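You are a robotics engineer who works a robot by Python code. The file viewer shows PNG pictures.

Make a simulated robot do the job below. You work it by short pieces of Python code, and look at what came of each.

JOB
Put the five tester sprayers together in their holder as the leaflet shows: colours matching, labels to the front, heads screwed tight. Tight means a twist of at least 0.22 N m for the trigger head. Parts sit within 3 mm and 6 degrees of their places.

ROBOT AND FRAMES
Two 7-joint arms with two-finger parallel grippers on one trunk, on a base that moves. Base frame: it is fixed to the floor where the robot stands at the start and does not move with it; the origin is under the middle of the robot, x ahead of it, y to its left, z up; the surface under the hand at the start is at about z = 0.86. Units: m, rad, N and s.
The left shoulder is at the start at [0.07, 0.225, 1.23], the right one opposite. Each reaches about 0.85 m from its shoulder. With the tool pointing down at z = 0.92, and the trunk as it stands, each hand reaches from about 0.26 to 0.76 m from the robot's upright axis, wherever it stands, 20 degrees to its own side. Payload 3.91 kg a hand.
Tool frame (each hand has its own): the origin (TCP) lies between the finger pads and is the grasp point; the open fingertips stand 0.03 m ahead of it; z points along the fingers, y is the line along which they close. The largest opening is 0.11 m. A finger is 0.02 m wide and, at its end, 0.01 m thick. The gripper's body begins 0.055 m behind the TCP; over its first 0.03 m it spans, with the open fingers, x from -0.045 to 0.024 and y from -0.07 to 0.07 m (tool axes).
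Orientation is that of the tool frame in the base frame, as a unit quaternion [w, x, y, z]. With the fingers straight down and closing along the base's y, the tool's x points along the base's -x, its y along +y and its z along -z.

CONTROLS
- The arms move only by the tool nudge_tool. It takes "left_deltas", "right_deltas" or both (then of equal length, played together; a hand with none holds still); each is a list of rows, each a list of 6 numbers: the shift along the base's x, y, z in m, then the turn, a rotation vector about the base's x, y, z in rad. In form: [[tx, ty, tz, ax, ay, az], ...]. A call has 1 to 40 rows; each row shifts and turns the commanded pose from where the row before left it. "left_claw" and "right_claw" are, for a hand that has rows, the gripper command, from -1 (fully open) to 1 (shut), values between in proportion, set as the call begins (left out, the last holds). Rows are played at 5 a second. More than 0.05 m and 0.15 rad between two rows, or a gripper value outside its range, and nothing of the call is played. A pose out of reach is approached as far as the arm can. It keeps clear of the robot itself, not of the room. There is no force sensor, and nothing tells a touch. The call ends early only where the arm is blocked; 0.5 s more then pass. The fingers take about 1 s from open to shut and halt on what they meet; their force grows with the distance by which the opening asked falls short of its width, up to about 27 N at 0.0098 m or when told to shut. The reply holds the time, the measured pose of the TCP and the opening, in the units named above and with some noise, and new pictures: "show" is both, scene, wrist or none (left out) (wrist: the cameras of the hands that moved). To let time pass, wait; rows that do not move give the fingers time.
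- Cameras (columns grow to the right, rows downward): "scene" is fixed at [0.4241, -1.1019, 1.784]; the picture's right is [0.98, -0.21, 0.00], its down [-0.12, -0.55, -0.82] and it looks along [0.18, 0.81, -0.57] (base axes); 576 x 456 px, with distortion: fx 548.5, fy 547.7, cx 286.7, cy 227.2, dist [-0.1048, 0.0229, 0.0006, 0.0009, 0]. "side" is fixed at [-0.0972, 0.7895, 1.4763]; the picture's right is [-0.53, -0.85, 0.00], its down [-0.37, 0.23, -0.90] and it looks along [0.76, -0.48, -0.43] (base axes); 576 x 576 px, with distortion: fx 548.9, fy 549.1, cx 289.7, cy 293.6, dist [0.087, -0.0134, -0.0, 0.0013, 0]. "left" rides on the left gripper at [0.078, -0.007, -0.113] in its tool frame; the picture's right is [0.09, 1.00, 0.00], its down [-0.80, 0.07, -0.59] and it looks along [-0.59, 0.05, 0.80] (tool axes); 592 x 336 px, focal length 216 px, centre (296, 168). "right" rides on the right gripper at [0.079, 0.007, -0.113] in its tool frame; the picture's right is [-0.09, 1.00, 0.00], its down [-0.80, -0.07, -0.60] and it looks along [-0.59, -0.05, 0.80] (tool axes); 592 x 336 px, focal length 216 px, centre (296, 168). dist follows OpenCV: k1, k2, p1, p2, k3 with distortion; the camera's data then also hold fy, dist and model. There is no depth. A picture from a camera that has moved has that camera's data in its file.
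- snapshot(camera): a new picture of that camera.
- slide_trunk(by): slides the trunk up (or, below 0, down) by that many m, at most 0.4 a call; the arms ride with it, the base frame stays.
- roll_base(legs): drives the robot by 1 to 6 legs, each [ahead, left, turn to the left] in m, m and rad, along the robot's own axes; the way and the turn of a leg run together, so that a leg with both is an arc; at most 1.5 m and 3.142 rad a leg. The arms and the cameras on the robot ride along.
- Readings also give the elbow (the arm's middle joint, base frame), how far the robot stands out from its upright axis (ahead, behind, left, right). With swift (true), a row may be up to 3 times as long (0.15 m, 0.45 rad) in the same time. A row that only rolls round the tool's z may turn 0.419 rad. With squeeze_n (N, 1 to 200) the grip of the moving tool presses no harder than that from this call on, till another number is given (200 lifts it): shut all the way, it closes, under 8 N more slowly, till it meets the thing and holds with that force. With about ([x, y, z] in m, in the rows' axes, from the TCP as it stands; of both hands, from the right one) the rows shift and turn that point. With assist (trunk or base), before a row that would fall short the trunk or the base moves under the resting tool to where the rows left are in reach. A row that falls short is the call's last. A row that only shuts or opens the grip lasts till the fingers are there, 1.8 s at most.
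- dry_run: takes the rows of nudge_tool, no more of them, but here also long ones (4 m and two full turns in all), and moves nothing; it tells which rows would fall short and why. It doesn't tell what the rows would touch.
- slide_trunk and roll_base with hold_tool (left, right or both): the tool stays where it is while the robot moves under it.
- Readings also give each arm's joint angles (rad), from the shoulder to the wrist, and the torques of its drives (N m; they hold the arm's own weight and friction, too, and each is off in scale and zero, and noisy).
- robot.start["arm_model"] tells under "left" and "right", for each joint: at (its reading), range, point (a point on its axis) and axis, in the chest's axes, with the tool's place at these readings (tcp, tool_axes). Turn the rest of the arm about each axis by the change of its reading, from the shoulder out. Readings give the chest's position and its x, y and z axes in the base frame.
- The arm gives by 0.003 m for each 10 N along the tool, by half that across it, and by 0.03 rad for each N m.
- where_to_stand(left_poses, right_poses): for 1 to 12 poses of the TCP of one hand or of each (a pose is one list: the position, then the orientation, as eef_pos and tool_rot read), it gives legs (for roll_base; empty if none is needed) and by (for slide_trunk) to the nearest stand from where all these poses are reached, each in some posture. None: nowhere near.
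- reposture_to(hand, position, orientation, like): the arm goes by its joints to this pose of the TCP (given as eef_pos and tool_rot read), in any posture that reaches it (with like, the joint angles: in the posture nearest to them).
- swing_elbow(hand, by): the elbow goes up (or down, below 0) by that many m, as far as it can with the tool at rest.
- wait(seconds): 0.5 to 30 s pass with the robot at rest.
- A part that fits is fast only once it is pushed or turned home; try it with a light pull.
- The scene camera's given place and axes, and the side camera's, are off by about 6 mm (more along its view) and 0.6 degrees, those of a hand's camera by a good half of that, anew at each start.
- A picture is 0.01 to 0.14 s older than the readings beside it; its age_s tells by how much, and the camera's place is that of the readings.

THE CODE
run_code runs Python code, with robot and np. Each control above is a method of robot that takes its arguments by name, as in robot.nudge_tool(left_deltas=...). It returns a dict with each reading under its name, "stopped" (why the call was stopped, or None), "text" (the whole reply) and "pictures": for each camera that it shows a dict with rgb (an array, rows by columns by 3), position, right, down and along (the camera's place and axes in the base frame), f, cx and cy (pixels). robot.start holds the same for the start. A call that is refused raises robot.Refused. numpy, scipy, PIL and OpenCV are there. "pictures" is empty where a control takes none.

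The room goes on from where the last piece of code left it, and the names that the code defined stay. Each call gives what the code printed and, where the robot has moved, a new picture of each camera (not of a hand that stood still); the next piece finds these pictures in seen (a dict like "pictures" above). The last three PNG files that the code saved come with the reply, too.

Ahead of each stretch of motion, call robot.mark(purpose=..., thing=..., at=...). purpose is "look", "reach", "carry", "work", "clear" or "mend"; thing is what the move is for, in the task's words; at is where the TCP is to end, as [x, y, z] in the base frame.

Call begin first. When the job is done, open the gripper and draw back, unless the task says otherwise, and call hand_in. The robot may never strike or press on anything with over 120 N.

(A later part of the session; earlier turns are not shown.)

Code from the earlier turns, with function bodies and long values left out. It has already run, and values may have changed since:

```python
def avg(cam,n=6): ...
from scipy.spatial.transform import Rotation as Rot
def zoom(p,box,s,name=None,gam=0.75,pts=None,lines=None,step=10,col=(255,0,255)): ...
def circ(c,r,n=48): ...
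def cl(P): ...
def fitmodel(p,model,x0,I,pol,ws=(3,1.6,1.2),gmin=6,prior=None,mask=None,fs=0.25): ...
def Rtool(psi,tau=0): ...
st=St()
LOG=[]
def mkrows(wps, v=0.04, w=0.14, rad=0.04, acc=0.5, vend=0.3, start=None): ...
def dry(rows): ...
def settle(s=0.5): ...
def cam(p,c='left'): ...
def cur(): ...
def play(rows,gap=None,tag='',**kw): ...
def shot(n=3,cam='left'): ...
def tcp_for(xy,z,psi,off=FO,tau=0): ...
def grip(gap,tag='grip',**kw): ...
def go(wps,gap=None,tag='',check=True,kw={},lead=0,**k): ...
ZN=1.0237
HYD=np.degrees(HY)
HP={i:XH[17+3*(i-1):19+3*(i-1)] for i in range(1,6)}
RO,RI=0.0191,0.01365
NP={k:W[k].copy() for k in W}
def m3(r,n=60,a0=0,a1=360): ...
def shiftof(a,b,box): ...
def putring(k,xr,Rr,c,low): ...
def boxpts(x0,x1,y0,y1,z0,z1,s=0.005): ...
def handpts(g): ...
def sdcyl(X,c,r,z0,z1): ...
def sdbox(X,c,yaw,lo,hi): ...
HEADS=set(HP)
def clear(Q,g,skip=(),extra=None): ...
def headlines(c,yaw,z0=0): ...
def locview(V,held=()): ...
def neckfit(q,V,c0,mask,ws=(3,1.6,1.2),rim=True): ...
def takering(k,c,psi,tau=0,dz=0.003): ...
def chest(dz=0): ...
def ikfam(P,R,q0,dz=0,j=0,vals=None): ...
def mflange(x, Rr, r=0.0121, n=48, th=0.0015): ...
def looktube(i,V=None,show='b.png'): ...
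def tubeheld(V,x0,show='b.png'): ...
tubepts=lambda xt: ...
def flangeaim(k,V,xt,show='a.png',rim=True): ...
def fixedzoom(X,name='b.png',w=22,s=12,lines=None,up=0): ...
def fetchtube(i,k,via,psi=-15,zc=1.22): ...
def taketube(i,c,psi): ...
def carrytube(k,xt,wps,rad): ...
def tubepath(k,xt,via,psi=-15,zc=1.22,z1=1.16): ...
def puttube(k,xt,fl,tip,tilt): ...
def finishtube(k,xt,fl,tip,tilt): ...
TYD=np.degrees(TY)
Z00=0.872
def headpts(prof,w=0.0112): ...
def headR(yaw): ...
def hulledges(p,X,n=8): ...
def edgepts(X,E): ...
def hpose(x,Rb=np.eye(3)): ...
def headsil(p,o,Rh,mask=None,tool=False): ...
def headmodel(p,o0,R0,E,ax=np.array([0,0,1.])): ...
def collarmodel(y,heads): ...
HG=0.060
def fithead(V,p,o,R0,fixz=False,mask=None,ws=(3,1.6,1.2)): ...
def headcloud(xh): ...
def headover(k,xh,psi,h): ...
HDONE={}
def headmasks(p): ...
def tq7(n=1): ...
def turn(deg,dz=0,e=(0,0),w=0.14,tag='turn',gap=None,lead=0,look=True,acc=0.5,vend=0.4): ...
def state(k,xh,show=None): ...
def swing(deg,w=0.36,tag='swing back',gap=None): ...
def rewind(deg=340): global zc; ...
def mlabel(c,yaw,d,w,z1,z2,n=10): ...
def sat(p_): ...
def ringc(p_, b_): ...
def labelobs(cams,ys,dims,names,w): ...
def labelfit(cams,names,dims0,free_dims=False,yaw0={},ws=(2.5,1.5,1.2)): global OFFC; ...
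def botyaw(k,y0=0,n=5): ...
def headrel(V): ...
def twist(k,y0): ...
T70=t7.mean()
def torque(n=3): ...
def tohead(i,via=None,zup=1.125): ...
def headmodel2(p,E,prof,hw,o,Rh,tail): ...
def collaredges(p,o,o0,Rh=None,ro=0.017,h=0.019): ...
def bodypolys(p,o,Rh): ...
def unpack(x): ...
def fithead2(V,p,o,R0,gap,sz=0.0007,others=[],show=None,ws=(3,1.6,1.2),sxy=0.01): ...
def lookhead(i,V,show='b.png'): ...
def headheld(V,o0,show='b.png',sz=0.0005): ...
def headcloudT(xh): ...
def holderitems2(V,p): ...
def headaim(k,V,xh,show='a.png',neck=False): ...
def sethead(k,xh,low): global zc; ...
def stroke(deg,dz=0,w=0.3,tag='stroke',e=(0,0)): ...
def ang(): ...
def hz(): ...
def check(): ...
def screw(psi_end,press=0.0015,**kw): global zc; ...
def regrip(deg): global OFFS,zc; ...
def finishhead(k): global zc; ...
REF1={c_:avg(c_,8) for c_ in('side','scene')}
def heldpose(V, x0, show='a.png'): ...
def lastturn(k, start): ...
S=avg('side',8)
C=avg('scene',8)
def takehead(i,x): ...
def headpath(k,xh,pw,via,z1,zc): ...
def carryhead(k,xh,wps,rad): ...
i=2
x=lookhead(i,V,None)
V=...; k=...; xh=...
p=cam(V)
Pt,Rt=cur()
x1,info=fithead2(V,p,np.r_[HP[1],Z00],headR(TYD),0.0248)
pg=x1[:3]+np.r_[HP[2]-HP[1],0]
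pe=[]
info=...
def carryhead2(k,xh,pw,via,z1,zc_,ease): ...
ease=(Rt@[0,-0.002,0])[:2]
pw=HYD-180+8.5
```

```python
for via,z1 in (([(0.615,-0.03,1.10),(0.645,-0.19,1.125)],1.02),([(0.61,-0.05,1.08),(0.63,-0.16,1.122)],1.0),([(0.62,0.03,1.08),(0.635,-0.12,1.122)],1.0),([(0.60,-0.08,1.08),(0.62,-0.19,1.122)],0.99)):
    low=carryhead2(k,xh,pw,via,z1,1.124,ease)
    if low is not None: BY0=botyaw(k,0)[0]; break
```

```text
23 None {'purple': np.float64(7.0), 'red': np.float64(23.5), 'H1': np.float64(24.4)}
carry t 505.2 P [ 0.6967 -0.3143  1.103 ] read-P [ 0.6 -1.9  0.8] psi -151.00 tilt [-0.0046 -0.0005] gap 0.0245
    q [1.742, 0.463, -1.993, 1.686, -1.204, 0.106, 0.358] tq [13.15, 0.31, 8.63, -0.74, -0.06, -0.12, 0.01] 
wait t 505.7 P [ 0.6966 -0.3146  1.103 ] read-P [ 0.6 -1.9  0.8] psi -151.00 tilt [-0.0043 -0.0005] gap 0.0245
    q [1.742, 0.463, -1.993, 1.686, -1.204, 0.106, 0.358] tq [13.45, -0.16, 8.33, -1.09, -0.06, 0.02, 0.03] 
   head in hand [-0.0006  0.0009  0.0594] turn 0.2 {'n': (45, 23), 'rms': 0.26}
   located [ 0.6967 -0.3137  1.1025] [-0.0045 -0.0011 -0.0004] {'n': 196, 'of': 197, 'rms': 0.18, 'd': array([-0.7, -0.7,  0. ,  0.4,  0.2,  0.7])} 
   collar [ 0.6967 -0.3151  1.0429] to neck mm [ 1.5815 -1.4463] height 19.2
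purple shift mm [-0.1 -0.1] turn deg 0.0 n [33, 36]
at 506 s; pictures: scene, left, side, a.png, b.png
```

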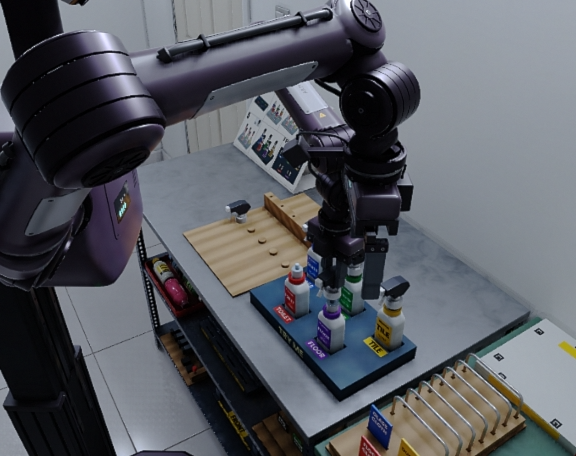

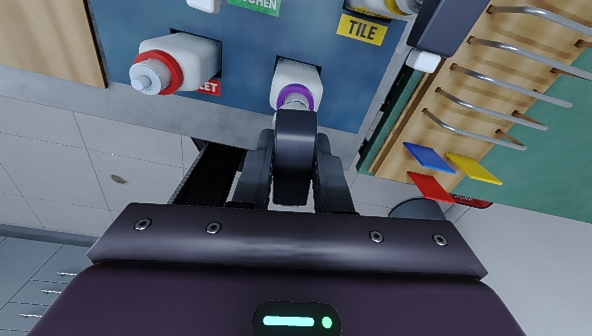

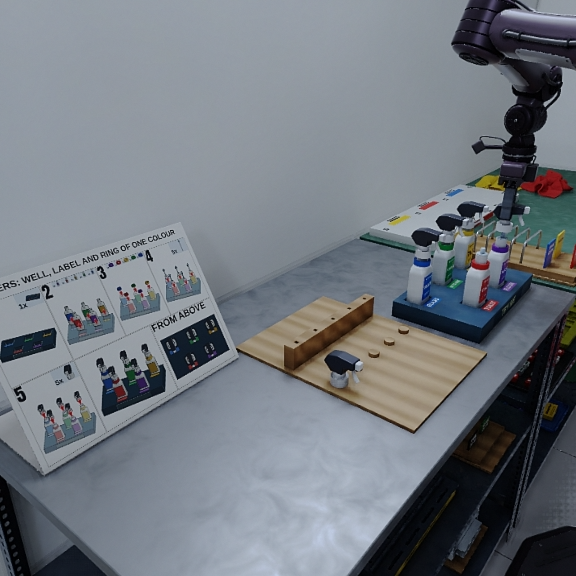

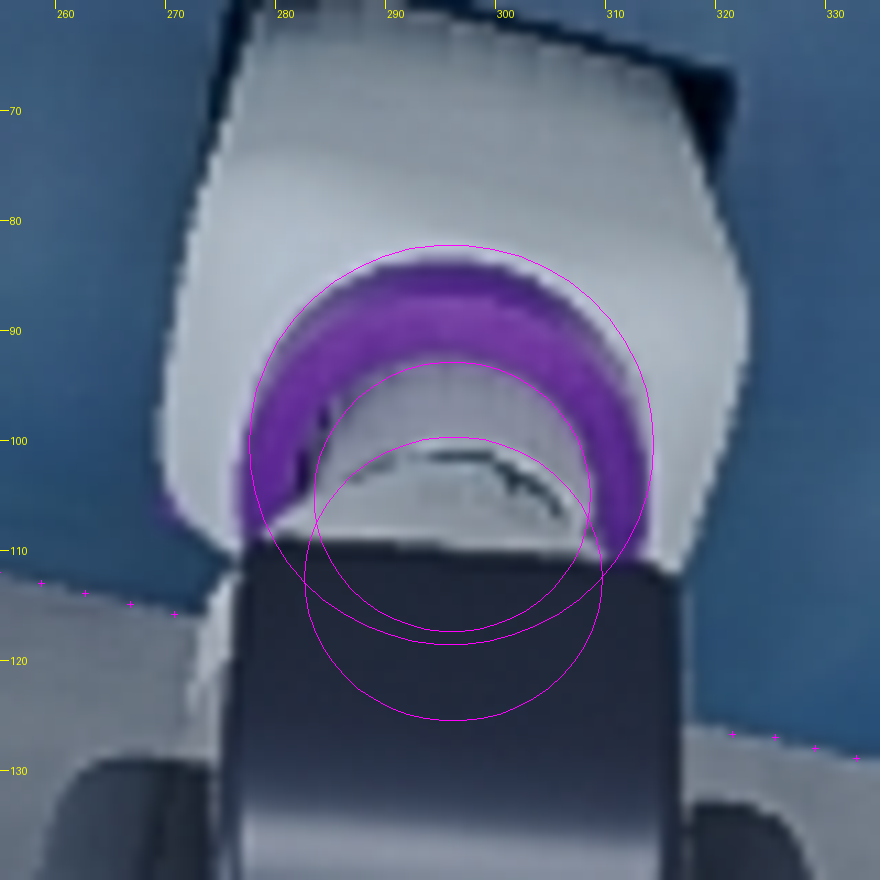

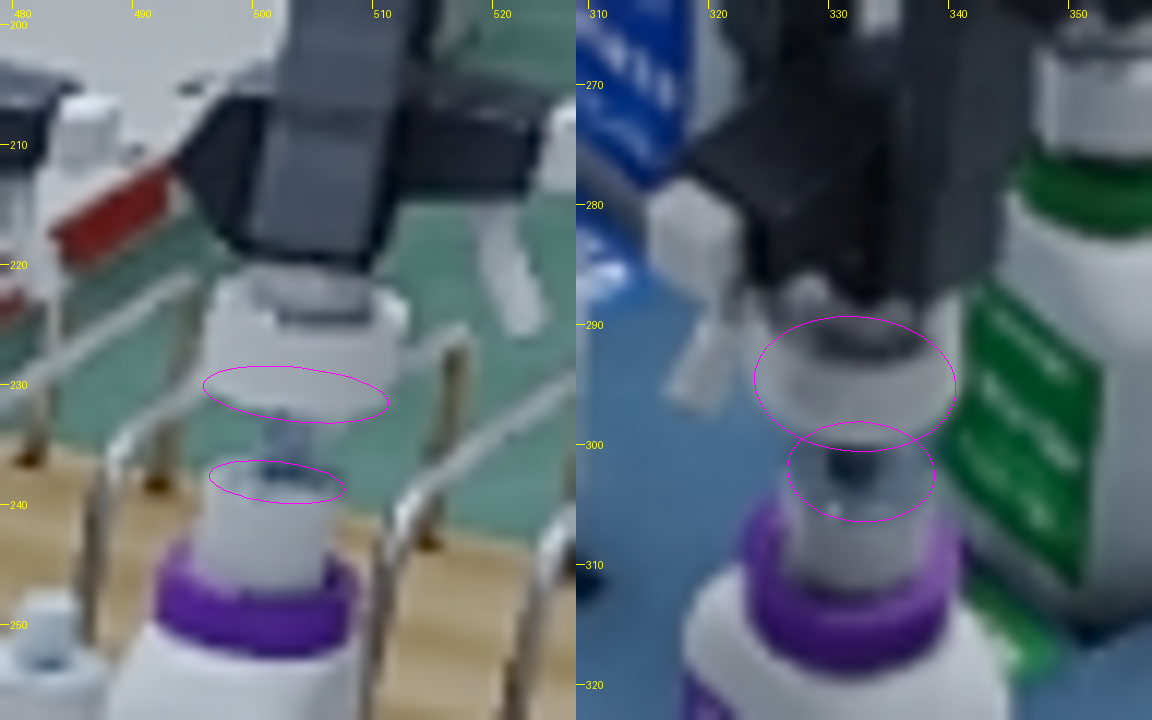

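```python
low=sethead(k,xh,low); OFFS=-180
by=twist(k,0); H0=low[2]-ZN; A0_=ang(); START=A0_-(by+BY0)/2; print(START,st.r["left joints allow a turn about the tool's z of"])
fixedzoom([*NP[k],ZN+0.0],'b.png',w=24,s=12,up=12,lines=[cl(circ([*NP[k],ZN-0.019],RO)),cl(circ(low,0.017))])
# room for the open fingers to swing round this head
Qs=np.array([[*tcp_for(NP[k],ZN-0.012,ps_,xh)[:3],ps_,0] for ps_ in np.arange(0,360,5.)])
H=handpts(0.11); X=np.vstack([H@Rtool(q_[3]).T+q_[:3] for q_ in Qs]); X=X[X[:,2]<1.10]
from scipy.spatial import cKDTree
def densehead(): return np.vstack([boxpts(-0.03,0.036,-0.0122,0.0122,-0.067,-0.03,0.002),boxpts(0.036,0.047,-0.007,0.007,-0.064,-0.048,0.002),boxpts(0.025,0.044,-0.004,0.004,-0.05,-0.022,0.002)])
for b_,y_ in HDONE.items(): print(b_,round(cKDTree(densehead()@Rtool(y_).T+[*NP[b_],ZN-0.012]).query(X)[0].min()*1000,1))
```

```text
close t 507.0 P [ 0.6986 -0.3161  1.0876] read-P [ 0.8 -0.6  1.5] psi -151.00 tilt [-0.0035  0.0002] gap 0.0245
    q [1.714, 0.45, -2.005, 1.662, -1.183, 0.089, 0.347] tq [13.6, -0.2, 8.58, -1.19, -0.03, -0.12, 0.03] 
   located [ 0.6984 -0.3147  1.0881] [-0.0032 -0.     -0.0007] {'n': 194, 'of': 194, 'rms': 0.18, 'd': array([-1.2, -0.1, -0.7,  0.3, -0.5,  0.5])} 
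   collar [ 0.6983 -0.316   1.0285] to neck mm [ 0.0071 -0.4764] height 4.8
enter t 508.5 P [ 0.6998 -0.316   1.0808] read-P [-1.1 -2.3 -1.4] psi -151.06 tilt [-0.0059 -0.0035] gap 0.0245
    q [1.695, 0.443, -2.011, 1.646, -1.169, 0.077, 0.339] tq [11.42, 0.04, 6.24, -1.17, 0.0, 0.0, 0.0] 
   located [ 0.6982 -0.3155  1.0795] [-0.0058 -0.0022  0.0007] {'n': 189, 'of': 190, 'rms': 0.19, 'd': array([-1.3, -0.1,  1.6, -1. , -0.2, -1. ])} 
   collar [ 0.6982 -0.3169  1.02  ] to neck mm [0.0484 0.4024] height -3.7
   torque change [-2.2  0.2 -2.3  0.   0.   0.1 -0. ]
purple shift mm [-0.2  0.2] turn deg 0.2 n [33, 37]
   hand 8.3 head in fingers -0.0 bottle 0.2 head on bottle 8.1 (hand-bottle 8.1) torque 0.0 gap 0.0245 [0.0005 0.0004 0.0562] {'n': 39, 'of': 84, 'rms': 0.27}
8.214007901884871 [3.491, -2.793]
blue 126.7
yellow 11.6
green 14.9
at 509 s; pictures: scene, left, side, a.png, b.png
```

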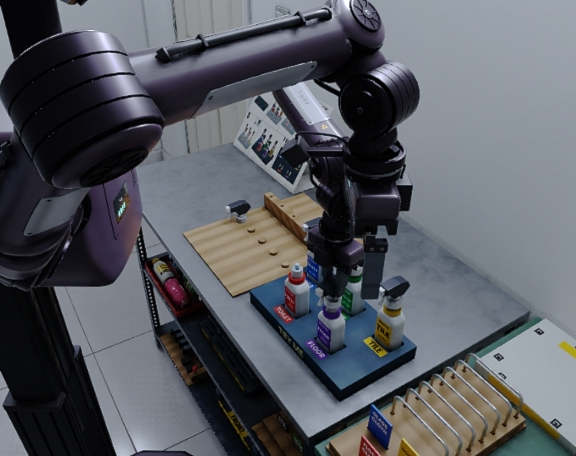

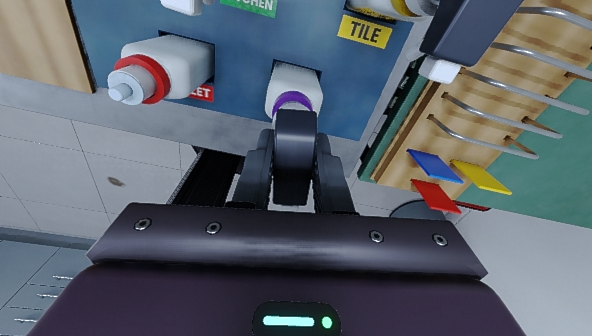

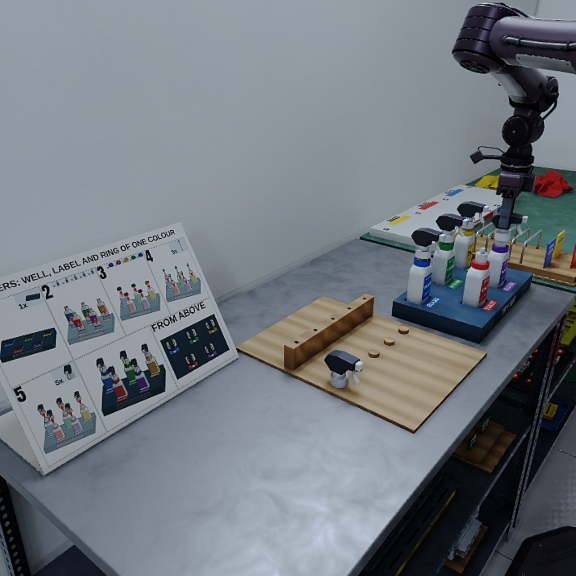

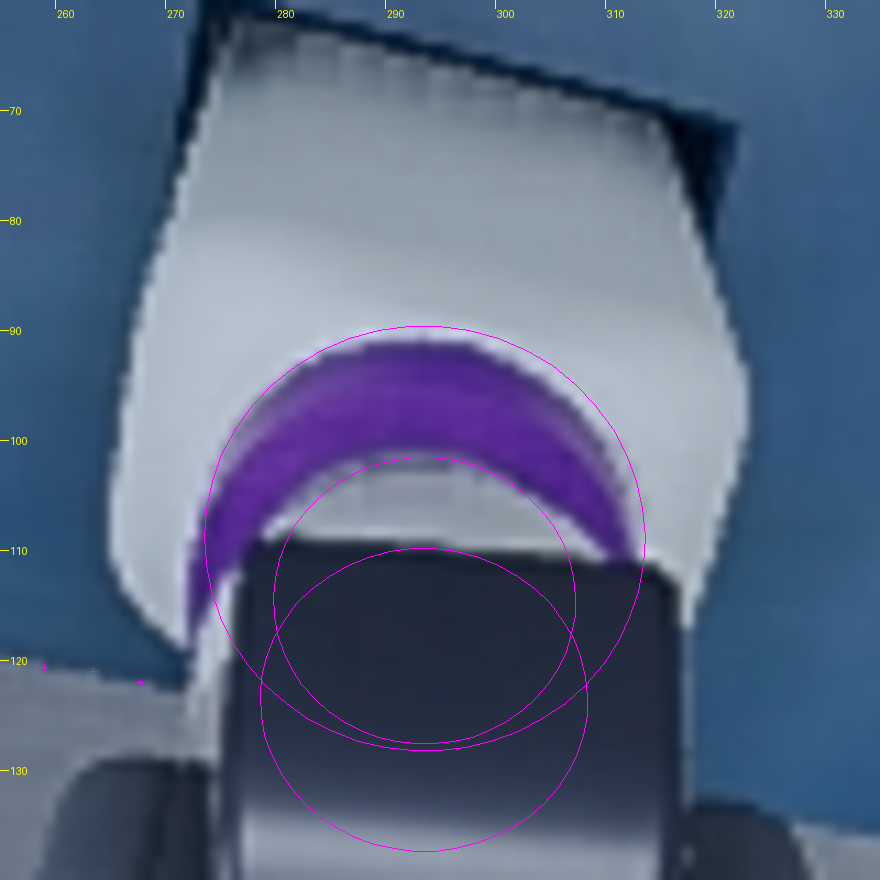

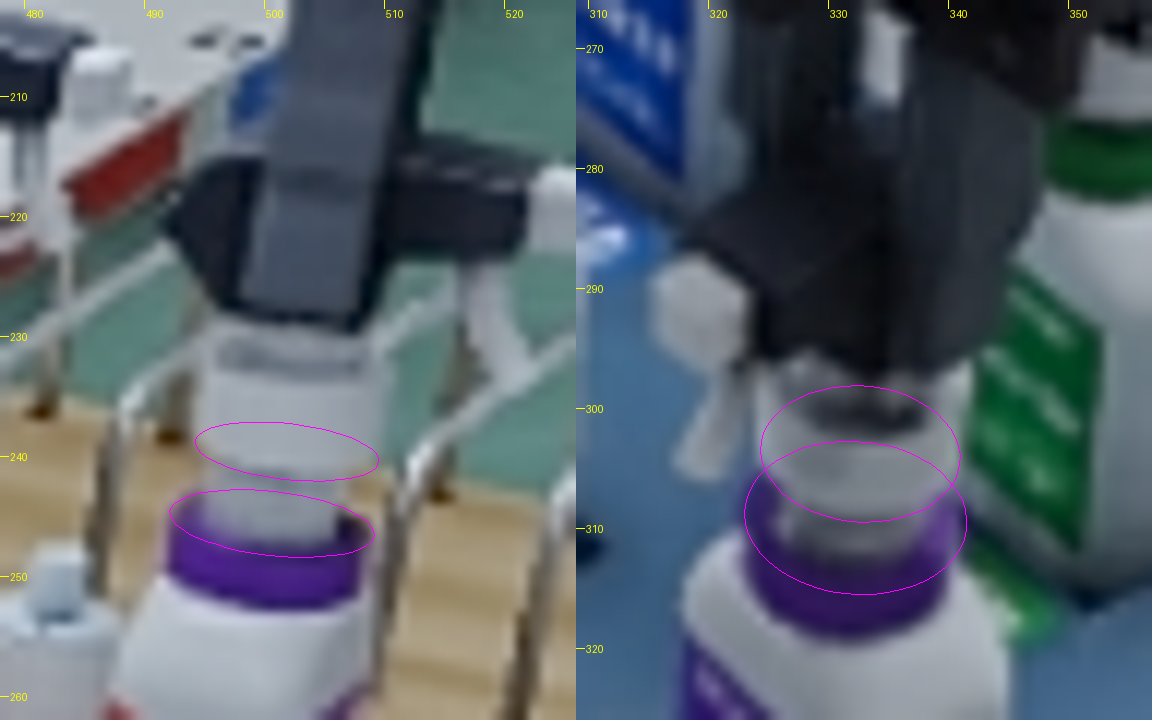

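```python
low=screw(-340,press=0.002)
regrip(340); low=screw(-340)
fixedzoom([*NP[k],ZN+0.0],'b.png',w=24,s=12,up=12,lines=[cl(circ([*NP[k],ZN-0.019],RO)),cl(circ([*NP[k],ZN+hz()],0.017))])
```

```text
stroke t 511.7 P [ 0.6981 -0.3168  1.0788] read-P [ 1.  -0.9 -2.2] psi -340.07 tilt [0.0061 0.0031] gap 0.0245
    q [1.922, 0.304, -2.327, 1.689, -0.901, 0.264, -2.806] tq [12.68, 0.35, 5.74, -2.24, 0.07, -0.08, -0.05] 
   located [ 0.6985 -0.3171  1.0783] [0.004  0.002  0.0016] {'n': 303, 'of': 310, 'rms': 0.19, 'd': array([-0.3, -0.1,  0.5, -0.2, -0.9, -2.7])} 
   collar [ 0.6987 -0.3158  1.0187] to neck mm [-0.3821 -0.7564] height -5.0
   angle -180.7 expected height -5.1 cmd -7.1 twist 0.07 allow [0.349, -6.109]
open t 512.8 P [ 0.6986 -0.3161  1.0792] read-P [ 0.4 -1.5 -1.8] psi -340.00 tilt [0.0079 0.0058] gap 0.1101
    q [1.923, 0.305, -2.328, 1.693, -0.902, 0.264, -2.808] tq [13.53, 0.9, 6.76, -2.12, -0.02, 0.02, -0.02] 
swing back t 517.1 P [ 0.6981 -0.317   1.0794] read-P [ 0.7 -1.3 -0.7] psi 0.09 tilt [0.0069 0.0049] gap 0.1101
    q [1.566, 0.475, -1.831, 1.609, -1.314, -0.016, 2.918] tq [13.91, -0.26, 8.46, -0.31, 0.02, 0.14, 0.03] 
grip t 518.4 P [ 0.6985 -0.3174  1.0788] read-P [ 0.8 -1.1 -0.9] psi 0.15 tilt [0.0032 0.0029] gap 0.0244
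    q [1.564, 0.475, -1.829, 1.609, -1.312, -0.019, 2.916] tq [12.77, 0.77, 7.93, -0.31, -0.1, -0.09, -0.06] 
stroke t 523.2 P [ 0.6983 -0.3177  1.0753] read-P [-0.4  0.8  0.7] psi -340.10 tilt [-0.0006  0.0035] gap 0.0244
    q [1.892, 0.319, -2.309, 1.684, -0.909, 0.236, -2.824] tq [13.04, 0.31, 5.39, -1.92, -0.25, -0.14, -0.03] 
   located [ 0.6981 -0.3169  1.0758] [-0.0016  0.0019  0.0008] {'n': 298, 'of': 305, 'rms': 0.19, 'd': array([ 0.9,  0.3, -0.3, -1.1, -0.9, -1.6])} 
   collar [ 0.6983 -0.3159  1.0162] to neck mm [-0.013  -0.5632] height -7.5
   angle -540.7 expected height -7.7 cmd -9.2 twist 0.05 allow [0.349, -6.109]
at 523 s; pictures: scene, left, side, b.png
```

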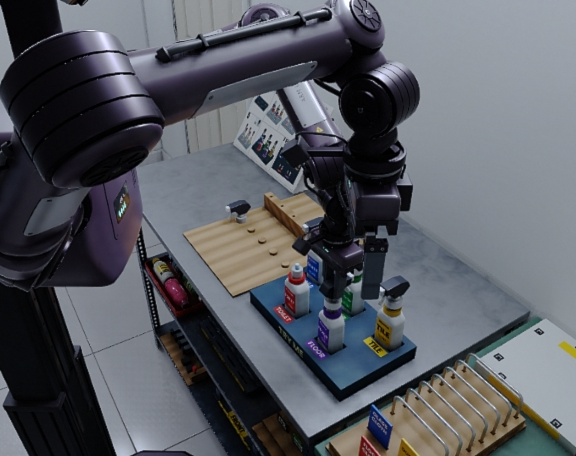

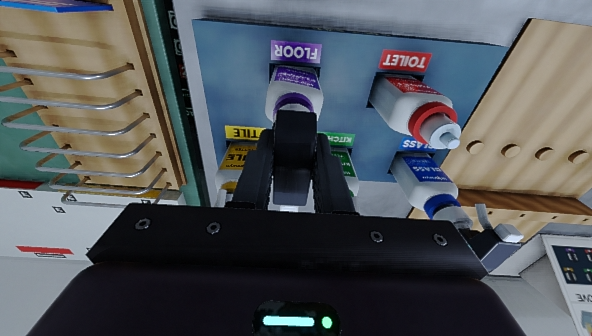

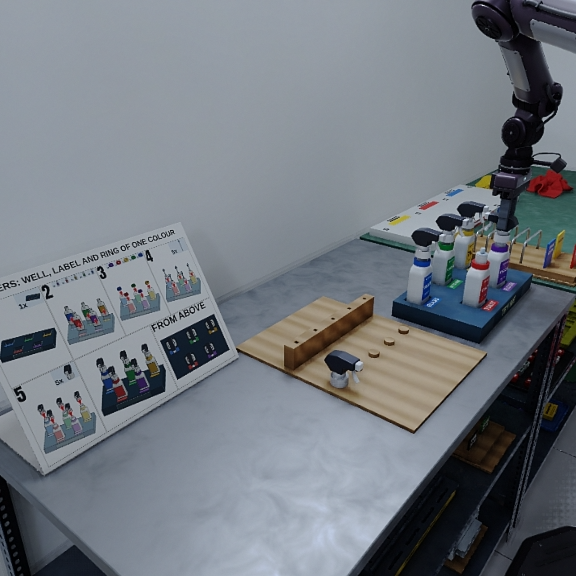

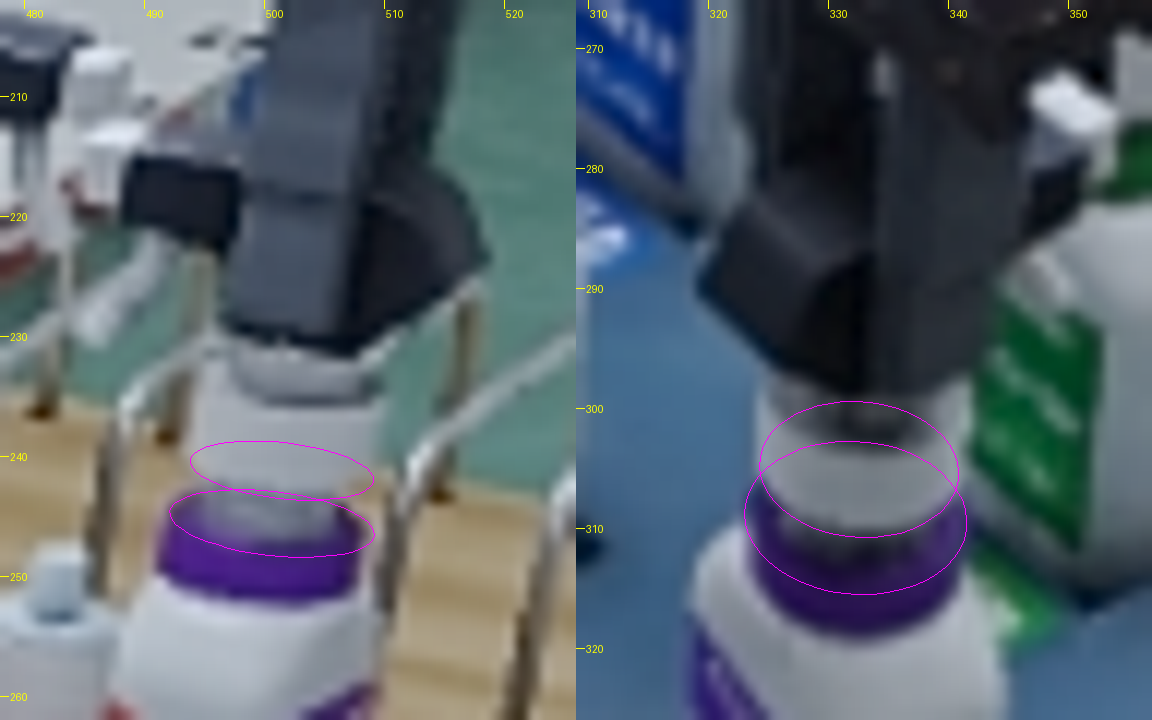

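```python
def lastturn(k,start):
    by=twist(k,-8)
    d=(start-9.0-8.6-0.9)-((ang()+180)%360-180); print('   final turn',round(d,1))
    turn(d,w=0.05); T=-(tq7()-T70)
    if T<0.38:
        by=twist(k,-8.7); turn(-min(6,max(1.5,(0.48-T)/0.06)),w=0.04)
    return finishhead(k)
regrip(340); low=screw(-340)
regrip(340); low=screw(-1080+START-9.5+OFFS+HYD,press=0.0012)
print(lastturn(k,START))
```

```text
open t 524.4 P [ 0.6988 -0.3165  1.077 ] read-P [-1.2 -0.2 -0.7] psi -339.92 tilt [0.0046 0.0059] gap 0.0938
    q [1.894, 0.316, -2.309, 1.684, -0.915, 0.237, -2.819] tq [13.46, -0.05, 7.1, -2.2, -0.12, 0.09, -0.04] 
open t 525.2 P [ 0.6985 -0.3165  1.0768] read-P [-0.5 -0.5 -0.8] psi -339.94 tilt [0.005  0.0065] gap 0.1098
    q [1.892, 0.314, -2.309, 1.681, -0.915, 0.239, -2.82] tq [13.49, 0.67, 6.89, -1.98, -0.04, 0.03, 0.01] 
swing back t 529.5 P [ 0.6989 -0.3167  1.0761] read-P [-0.9  0.  -0.5] psi 0.21 tilt [0.006  0.0024] gap 0.1098
    q [1.59, 0.468, -1.868, 1.613, -1.288, 0.002, 2.93] tq [13.97, 0.54, 8.75, -0.29, -0.07, 0.04, -0.03] 
grip t 530.8 P [ 0.6978 -0.318   1.077 ] read-P [-0.   1.  -0.9] psi 0.27 tilt [0.0033 0.0014] gap 0.0247
    q [1.588, 0.471, -1.866, 1.618, -1.286, 0.0, 2.93] tq [13.47, 0.93, 8.45, -0.58, -0.27, -0.07, -0.02] 
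stroke t 536.0 P [ 0.6999 -0.3175  1.0746] read-P [-1.5 -0.2 -1.3] psi -340.58 tilt [0.0012 0.0049] gap 0.0243
    q [1.901, 0.307, -2.327, 1.681, -0.894, 0.25, -2.826] tq [12.93, 0.46, 5.56, -1.85, -0.1, -0.23, -0.04] 
   located [ 0.6985 -0.317   1.0731] [-0.0009  0.0043 -0.0002] {'n': 295, 'of': 302, 'rms': 0.2, 'd': array([ 1.3, -1.7,  0.6,  0.3, -1.9, -1.2])} 
   collar [ 0.6986 -0.3159  1.0135] to neck mm [-0.3004 -0.5669] height -10.2
   angle -901.2 expected height -10.3 cmd -11.8 twist 0.06 allow [0.349, -6.109]
open t 537.1 P [ 0.6995 -0.3168  1.0732] read-P [ 0.5 -2.5 -0.7] psi -340.40 tilt [0.0014 0.0038] gap 0.1096
    q [1.902, 0.309, -2.325, 1.682, -0.895, 0.246, -2.82] tq [13.28, 0.32, 6.65, -1.99, -0.04, 0.09, -0.02] 
swing back t 541.3 P [ 0.6981 -0.3161  1.0745] read-P [ 1.4 -0.9 -1.2] psi -0.31 tilt [0.006  0.0037] gap 0.1096
    q [1.583, 0.468, -1.871, 1.607, -1.283, 0.0, 2.915] tq [13.58, 0.48, 8.66, -0.46, 0.01, 0.1, -0.02] 
grip t 542.7 P [ 0.6983 -0.3171  1.0738] read-P [ 1.   0.7 -0.4] psi -0.41 tilt [0.0064 0.001 ] gap 0.0246
    q [1.583, 0.469, -1.869, 1.611, -1.281, -0.003, 2.916] tq [13.66, 0.93, 8.24, -0.78, -0.26, -0.07, 0.02] 
stroke t 545.6 P [ 0.698  -0.3162  1.0731] read-P [ 0.5 -2.1 -0.2] psi -160.25 tilt [-0.0057 -0.0026] gap 0.0242
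    q [1.841, 0.356, -2.246, 1.677, -0.962, 0.187, 0.281] tq [12.41, 0.16, 5.63, -1.26, -0.26, 0.04, -0.11] 
   located [ 0.6975 -0.3151  1.0722] [-0.0069 -0.0034  0.0033] {'n': 228, 'of': 228, 'rms': 0.22, 'd': array([-1.7, -0.6,  0.7,  0.2,  3.1, -1.8])} 
   collar [ 0.6975 -0.3166  1.0126] to neck mm [0.8175 0.0691] height -11.1
   angle -1080.9 expected height -11.6 cmd -12.8 twist 0.13 allow [3.316, -2.967]
purple shift mm [-0.3  0.2] turn deg -8.0 n [34, 36]
   hand -0.9 head in fingers -0.3 bottle -8.0 head on bottle 6.8 (hand-bottle 7.1) torque -0.11 gap 0.0242 [0.0011 0.0003 0.0576] {'n': 38, 'of': 84, 'rms': 0.27}
   final turn -9.4
turn t 546.7 P [ 0.6978 -0.3174  1.0733] read-P [ 0.6 -0.8 -0.5] psi -169.14 tilt [-0.0057 -0.0016] gap 0.0242
    q [1.827, 0.368, -2.222, 1.674, -0.986, 0.18, 0.112] tq [12.69, 0.01, 5.54, -1.86, -0.08, -0.21, -0.45] 
purple shift mm [-0.3  0.4] turn deg -8.8 n [34, 36]
   hand -9.8 head in fingers -0.0 bottle -8.8 head on bottle -1.0 (hand-bottle -1.0) torque -0.45 gap 0.0242 [0.0012 0.0004 0.0574] {'n': 36, 'of': 84, 'rms': 0.19}
   TWIST 0.47
turn t 548.0 P [ 0.6983 -0.3169  1.0729] read-P [ 0.5 -1.7  0. ] psi -159.60 tilt [-0.005  -0.0041] gap 0.0242
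    q [1.806, 0.38, -2.189, 1.67, -1.016, 0.159, 0.264] tq [12.44, 0.84, 6.8, -1.35, -0.52, -0.07, 0.11] 
purple shift mm [ 0.6 -0.3] turn deg 0.5 n [33, 37]
   hand -0.2 head in fingers -0.1 bottle 0.5 head on bottle -0.8 (hand-bottle -0.8) torque 0.11 gap 0.0242 [0.0012 0.0004 0.0574] {'n': 38, 'of': 84, 'rms': 0.23}
open t 548.7 P [ 0.6992 -0.3158  1.071 ] read-P [1.1 0.3 0.6] psi -159.62 tilt [-0.0039 -0.0006] gap 0.0455
    q [1.805, 0.38, -2.189, 1.669, -1.018, 0.161, 0.264] tq [13.85, -0.02, 7.93, -1.22, -0.14, -0.09, 0.09] 
purple shift mm [ 0.6 -0.5] turn deg 0.7 n [33, 37]
   hand -0.3 head in fingers -0.1 bottle 0.7 head on bottle -1.0 (hand-bottle -0.9) torque 0.09 gap 0.0455 [-0.0002  0.002   0.0583] {'n': 84, 'of': 84, 'rms': 0.28}
True
at 549 s; pictures: scene, left, side, b.png
```

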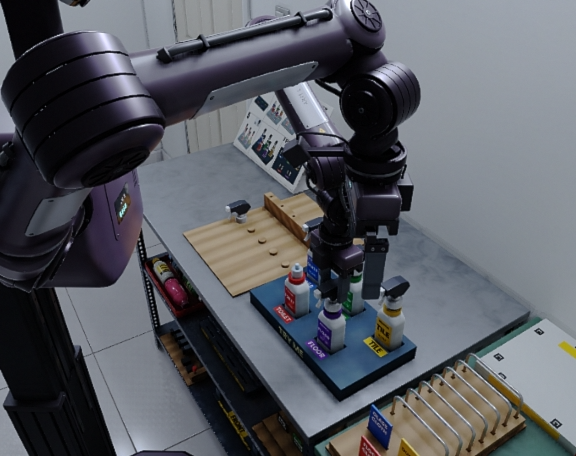

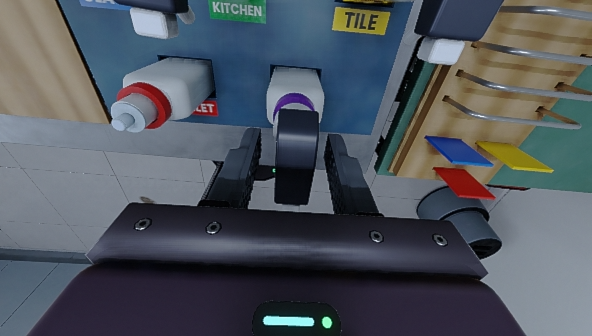

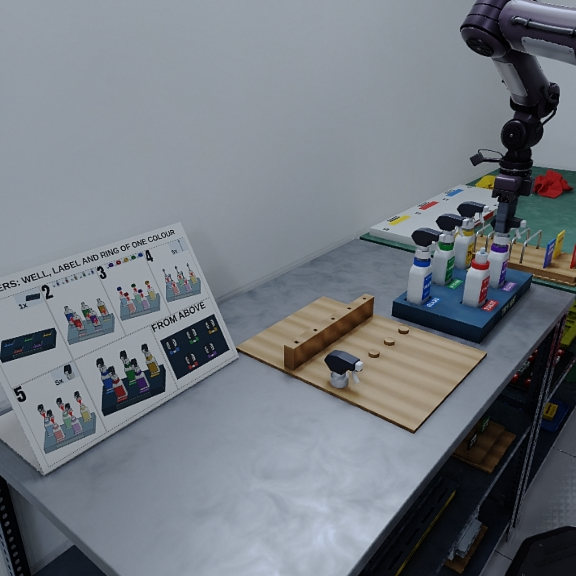

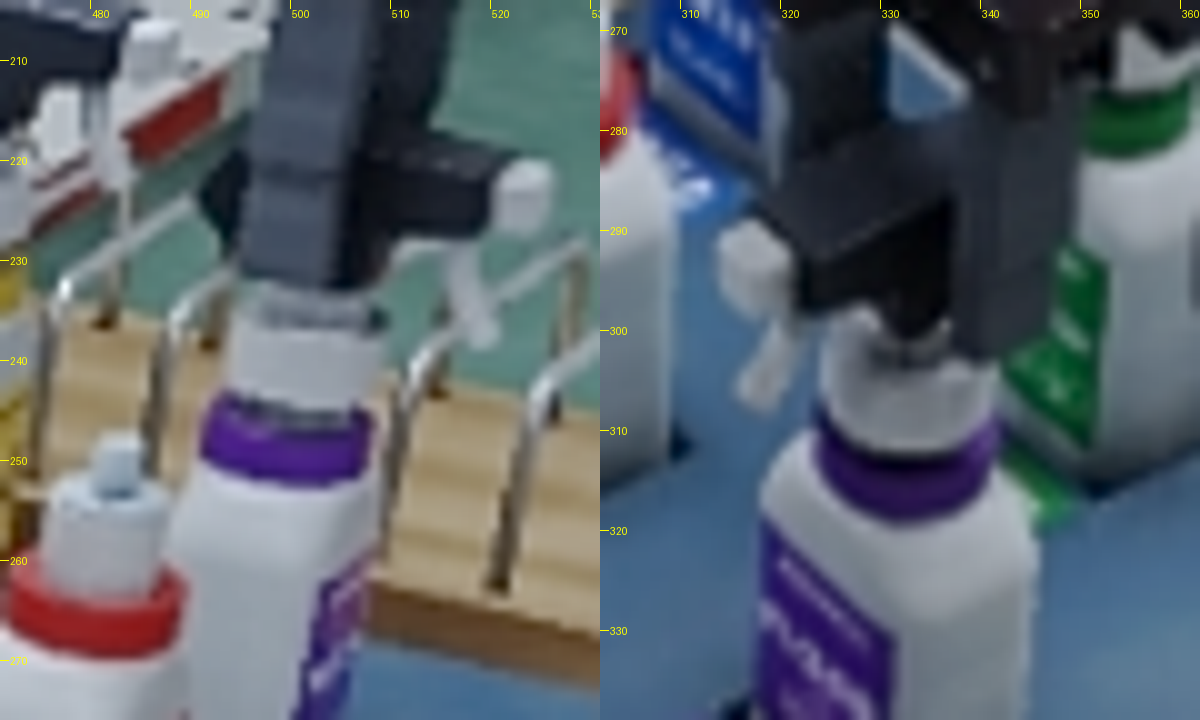

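```python
HDONE['purple']=HYD
def tohead(i,via=None,zup=1.125):
    P=cur()[0]; psi=TYD-180
    t=tcp_for(HP[i],Z00+HG+0.042,psi); g=tcp_for(HP[i],Z00+HG,psi)
    wps=[(P[0],P[1],zup+0.008,st.psi),(0.635,-0.12,zup,psi),(t[0],t[1]-0.03,1.04,psi),(t[0],t[1],t[2]+0.025,psi),t]
    rad=[0.02,0.06,0.05,0.012]
    rows,Q=mkrows(wps,rad=rad,acc=0.3); n=int(np.argmax(Q[:,2]>1.115)); cc=clear(Q[n:],0.045); print(len(rows),cc)
    if min(list(cc.values())+[99])<8: raise RuntimeError('tight')
    robot.mark(purpose='reach',thing='trigger head',at=[float(v) for v in g[:3]])
    go(wps,rad=rad,acc=0.3,tag='to head'); settle(0.5)
    return shot(4)
i=1; V=tohead(i,zup=1.128); x=lookhead(i,V,None)
if np.linalg.norm(x[:3]-np.r_[HP[i],Z00])<0.004:
    P=cur()[0]; dy=x[1]+0.001-P[1]; print('sideways step',dy)
    x_=x.copy(); x_[1]+=0.0012 if dy<-0.001 else 0.0
    V,xf=takehead(i,x_); xh=xf[:3].copy(); k='red'
    Pt,Rt=cur(); off=Rt.T@(x[:3]-Pt)-xh; print('peg minus collar in tool',off)
```

```text
20 {'H1': np.float64(13.8), 'purple': np.float64(29.1)}
to head t 553.8 P [0.5885 0.2414 0.9763] read-P [ 1.7 -1.9 -1.1] psi -161.09 tilt [-0.      0.0004] gap 0.0455
    q [1.583, 1.691, -2.257, 1.403, -0.901, 0.103, -1.279] tq [2.99, 0.53, 6.85, -1.02, -0.09, -0.07, 0.02] 
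wait t 554.3 P [0.5883 0.2418 0.9763] read-P [ 1.7 -1.9 -1.1] psi -161.07 tilt [-0.0003  0.0005] gap 0.0455
    q [1.583, 1.691, -2.255, 1.401, -0.901, 0.103, -1.281] tq [3.54, 0.19, 6.67, -1.24, -0.06, -0.01, 0.03] 
head 1 [0.5878 0.2405 0.8728] vs map [-1.3542 -1.4919  0.8498] yaw 18.74 {'n': (68, 18), 'rms': 0.24}
sideways step -0.00027466808223713945
down t 556.2 P [0.5882 0.2416 0.9322] read-P [ 0.4 -1.7  0.1] psi -160.99 tilt [-0.001  -0.0002] gap 0.0455
    q [1.48, 1.569, -2.363, 1.333, -0.695, 0.182, -1.176] tq [4.06, 1.33, 5.47, -1.84, 0.04, 0.08, 0.05] 
grip t 557.5 P [0.5883 0.2422 0.933 ] read-P [ 0.7 -2.2 -0.4] psi -160.94 tilt [0.0004 0.0039] gap 0.0247
    q [1.478, 1.566, -2.363, 1.328, -0.698, 0.187, -1.176] tq [4.02, 1.87, 4.83, -1.52, -0.13, 0.02, 0.0] 
wait t 558.0 P [0.5883 0.2422 0.933 ] read-P [ 0.7 -2.2 -0.4] psi -160.94 tilt [0.0003 0.0039] gap 0.0247
    q [1.478, 1.566, -2.363, 1.328, -0.698, 0.187, -1.178] tq [3.73, 2.0, 4.76, -1.51, -0.13, 0.0, 0.02] 
   expected [-0.001   0.0003  0.0608]
   head in hand [0.0001 0.0009 0.0605] turn 0.3 {'n': (49, 25), 'rms': 0.21}
peg minus collar in tool [-0.0009  0.0006 -0.0003]
at 558 s; pictures: scene, left, side, b.png
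```

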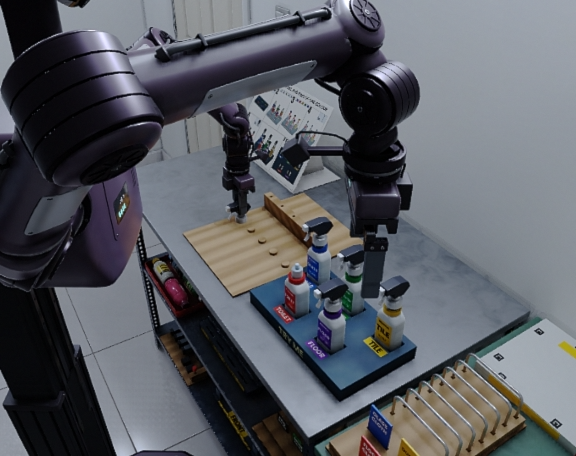

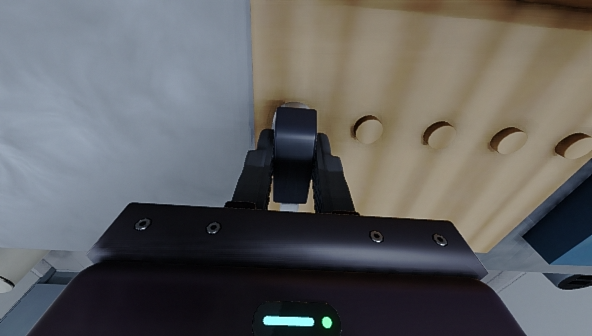

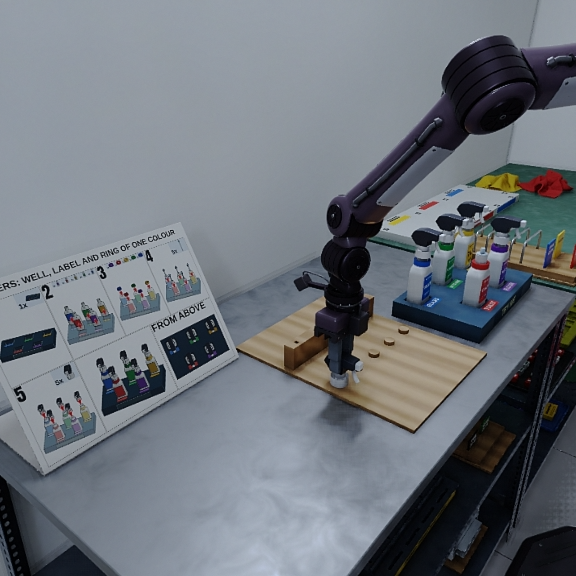

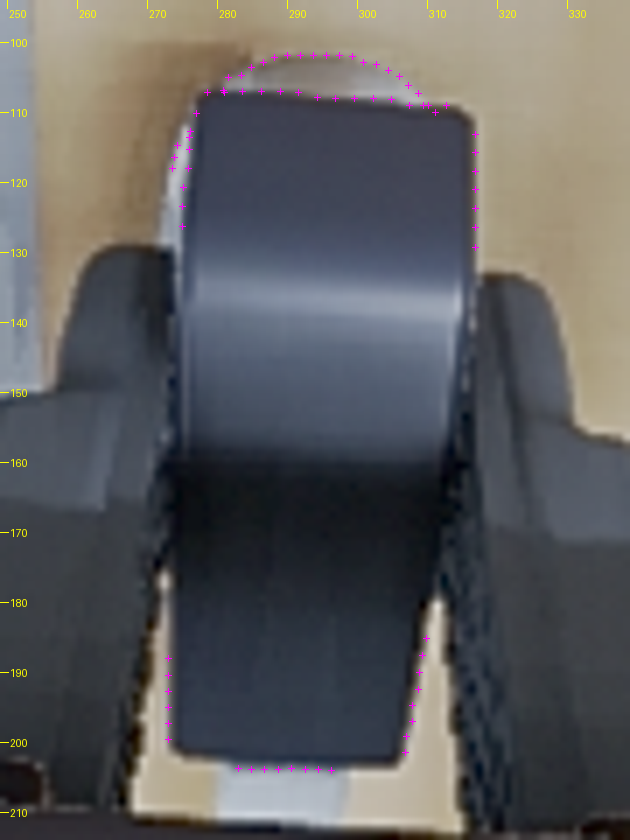

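```python
def carryhead3(k,xh,pw,via,z1,zc_):
    P,R=cur(); t=headover(k,xh,pw,0.020)
    wps=[(P[0],P[1],z1,st.psi)]+[(*v_,pw) for v_ in via]+[(t[0],t[1],zc_,pw),t]; rad=[0.03]+[0.05]*len(via)+[min(0.03,zc_-t[2]-0.004)]
    rows,Q=mkrows(wps,rad=rad,acc=0.12,v=0.038)
    d=dry(rows); cc=clear(Q,0.0242,extra=headcloudT(xh)); print(len(rows),d,cc); cc.pop(k,None)
    if d is not None or min(list(cc.values())+[99])<14: return None
    robot.mark(purpose='carry',thing='trigger head',at=[float(v) for v in headover(k,xh,pw,-0.0045)[:3]])
    st.psi=pw; r=play(rows,None,'carry')
    if r['stopped']: raise RuntimeError('stopped')
    settle(0.5); V=shot(3); x2=headheld(V,xh,None,sz=0.0003); low,tilt=headaim(k,V,xh)
    fixedzoom([*NP[k],ZN+0.01],'b.png',w=24,s=12,up=12,lines=[cl(circ([*NP[k],ZN],0.0125)),cl(circ(low,0.017))])
    return low
BY0=botyaw(k,-1)[0]; pw=HYD-180+8.5+BY0
for via,z1 in (([(0.612,-0.09,1.125)],1.0),([(0.60,0.02,1.06),(0.615,-0.11,1.128)],0.99),([(0.60,-0.03,1.06),(0.61,-0.13,1.128)],0.985)):
    low=carryhead3(k,xh,pw,via,z1,1.128)
    if low is not None: break
```

```text
red shift mm [-0.1 -0.1] turn deg -1.9 n [40, 40]
20 None {'red': np.float64(7.0)}
carry t 562.5 P [ 0.651  -0.197   1.1058] read-P [1.4 0.2 0.2] psi -152.92 tilt [-0.0002 -0.0012] gap 0.024
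    q [1.817, 0.883, -2.047, 2.04, -1.246, 0.007, 0.236] tq [10.83, -0.41, 7.98, -0.45, -0.02, -0.06, 0.0] 
wait t 563.0 P [ 0.6531 -0.1959  1.1057] read-P [-0.3 -1.4  0.4] psi -152.97 tilt [-0.0001 -0.0005] gap 0.024
    q [1.817, 0.883, -2.046, 2.04, -1.246, 0.009, 0.234] tq [11.27, -0.72, 7.96, -0.29, -0.12, -0.03, 0.04] 
   head in hand [0.0026 0.0003 0.0604] turn -2.6 {'n': (12, 20), 'rms': 0.33}
   located [ 0.6525 -0.1957  1.1053] [ 0.0004  0.0002 -0.0005] {'n': 248, 'of': 251, 'rms': 0.16, 'd': array([-0.4,  0.1,  0.5, -0.3, -1. , -0.1])} 
   collar [ 0.653  -0.1964  1.0449] to neck mm [-0.1426  1.0281] height 21.2
at 563 s; pictures: scene, left, side, a.png, b.png
```

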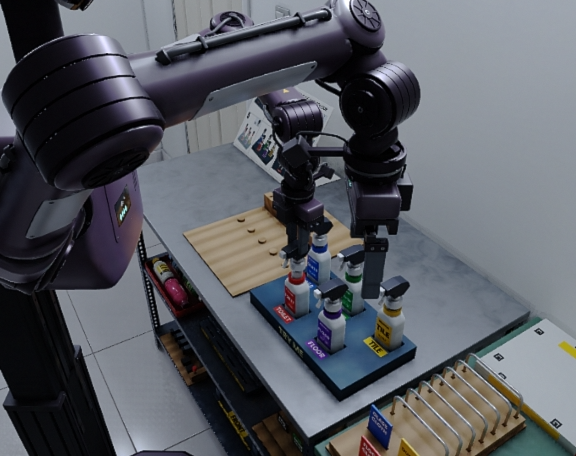

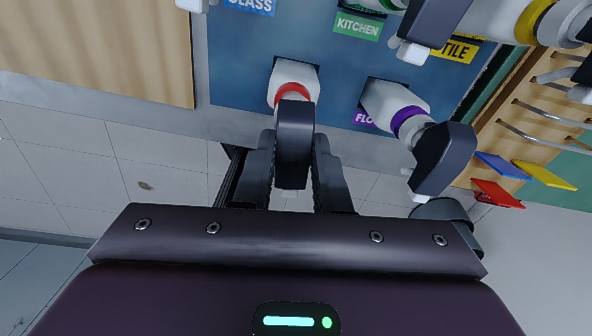

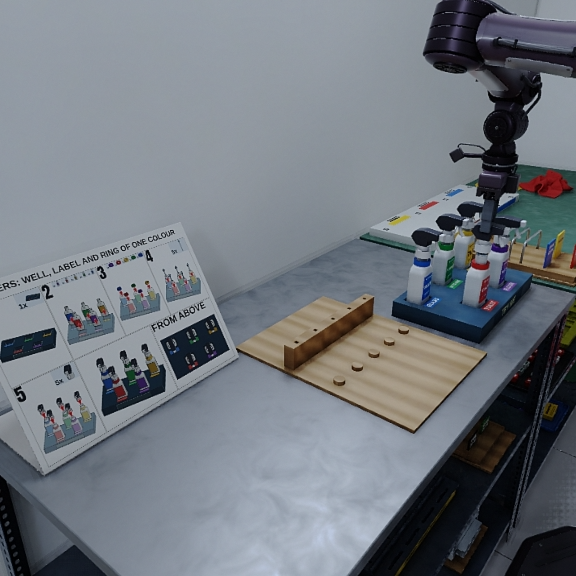

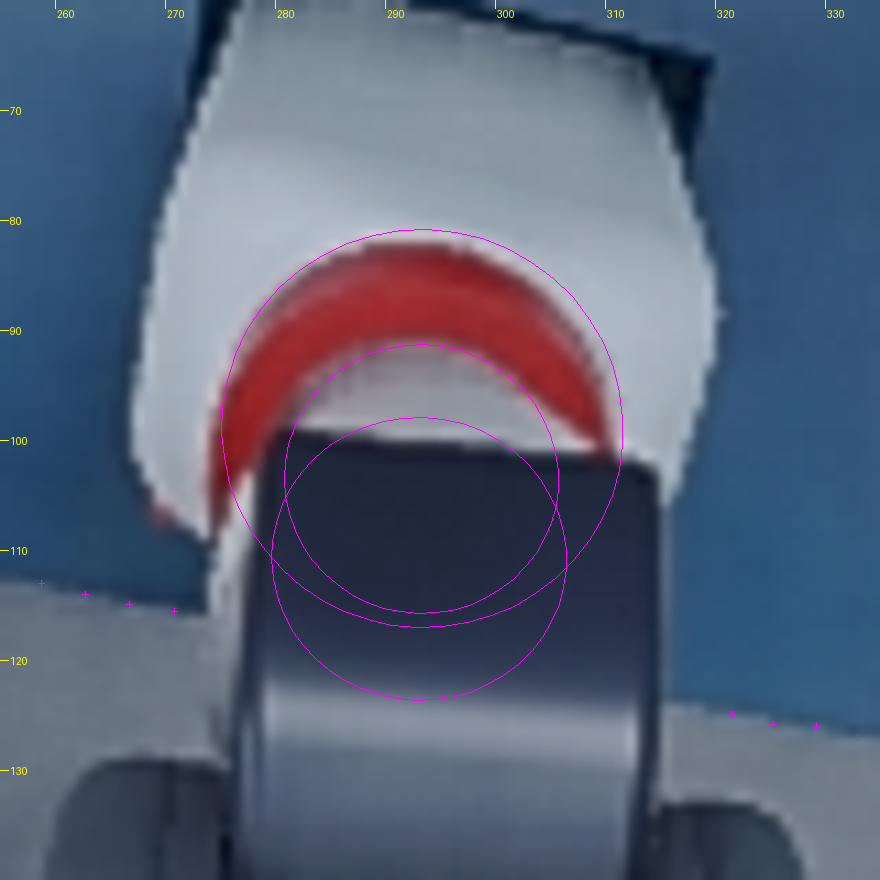

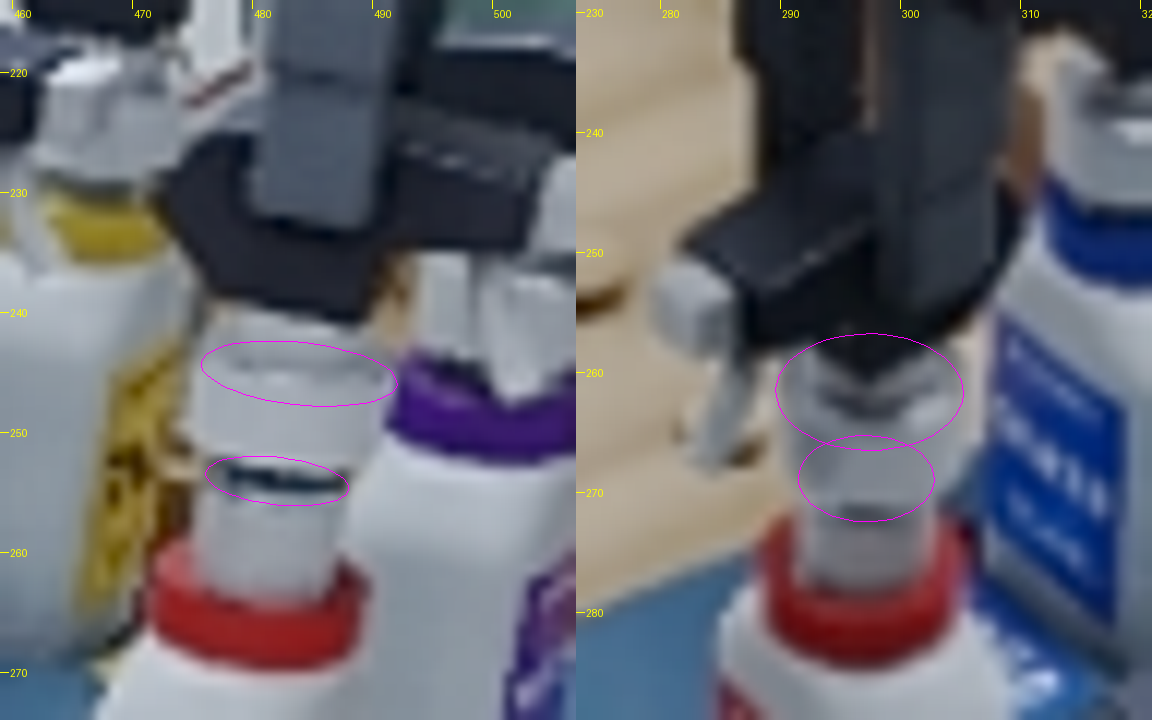

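```python
V=shot(4)
print(cur()[0], st.psi, st.tau, k, xh)
xp=heldpose(V,[0.001,0.001,0.077,0.03])
print(xp)
import inspect
```

```text
[ 0.6531 -0.1959  1.1057] -152.9694889220222 0.0 red [0.0001 0.0009 0.0605]
[0.0017 0.0007 0.0745] lean deg 1.88 sd [0.0001 0.     0.0002 0.0018] 43 23 0.21207010265449275
[0.0017 0.0007 0.0745 0.0328]
at 563 s; pictures: a.png
```

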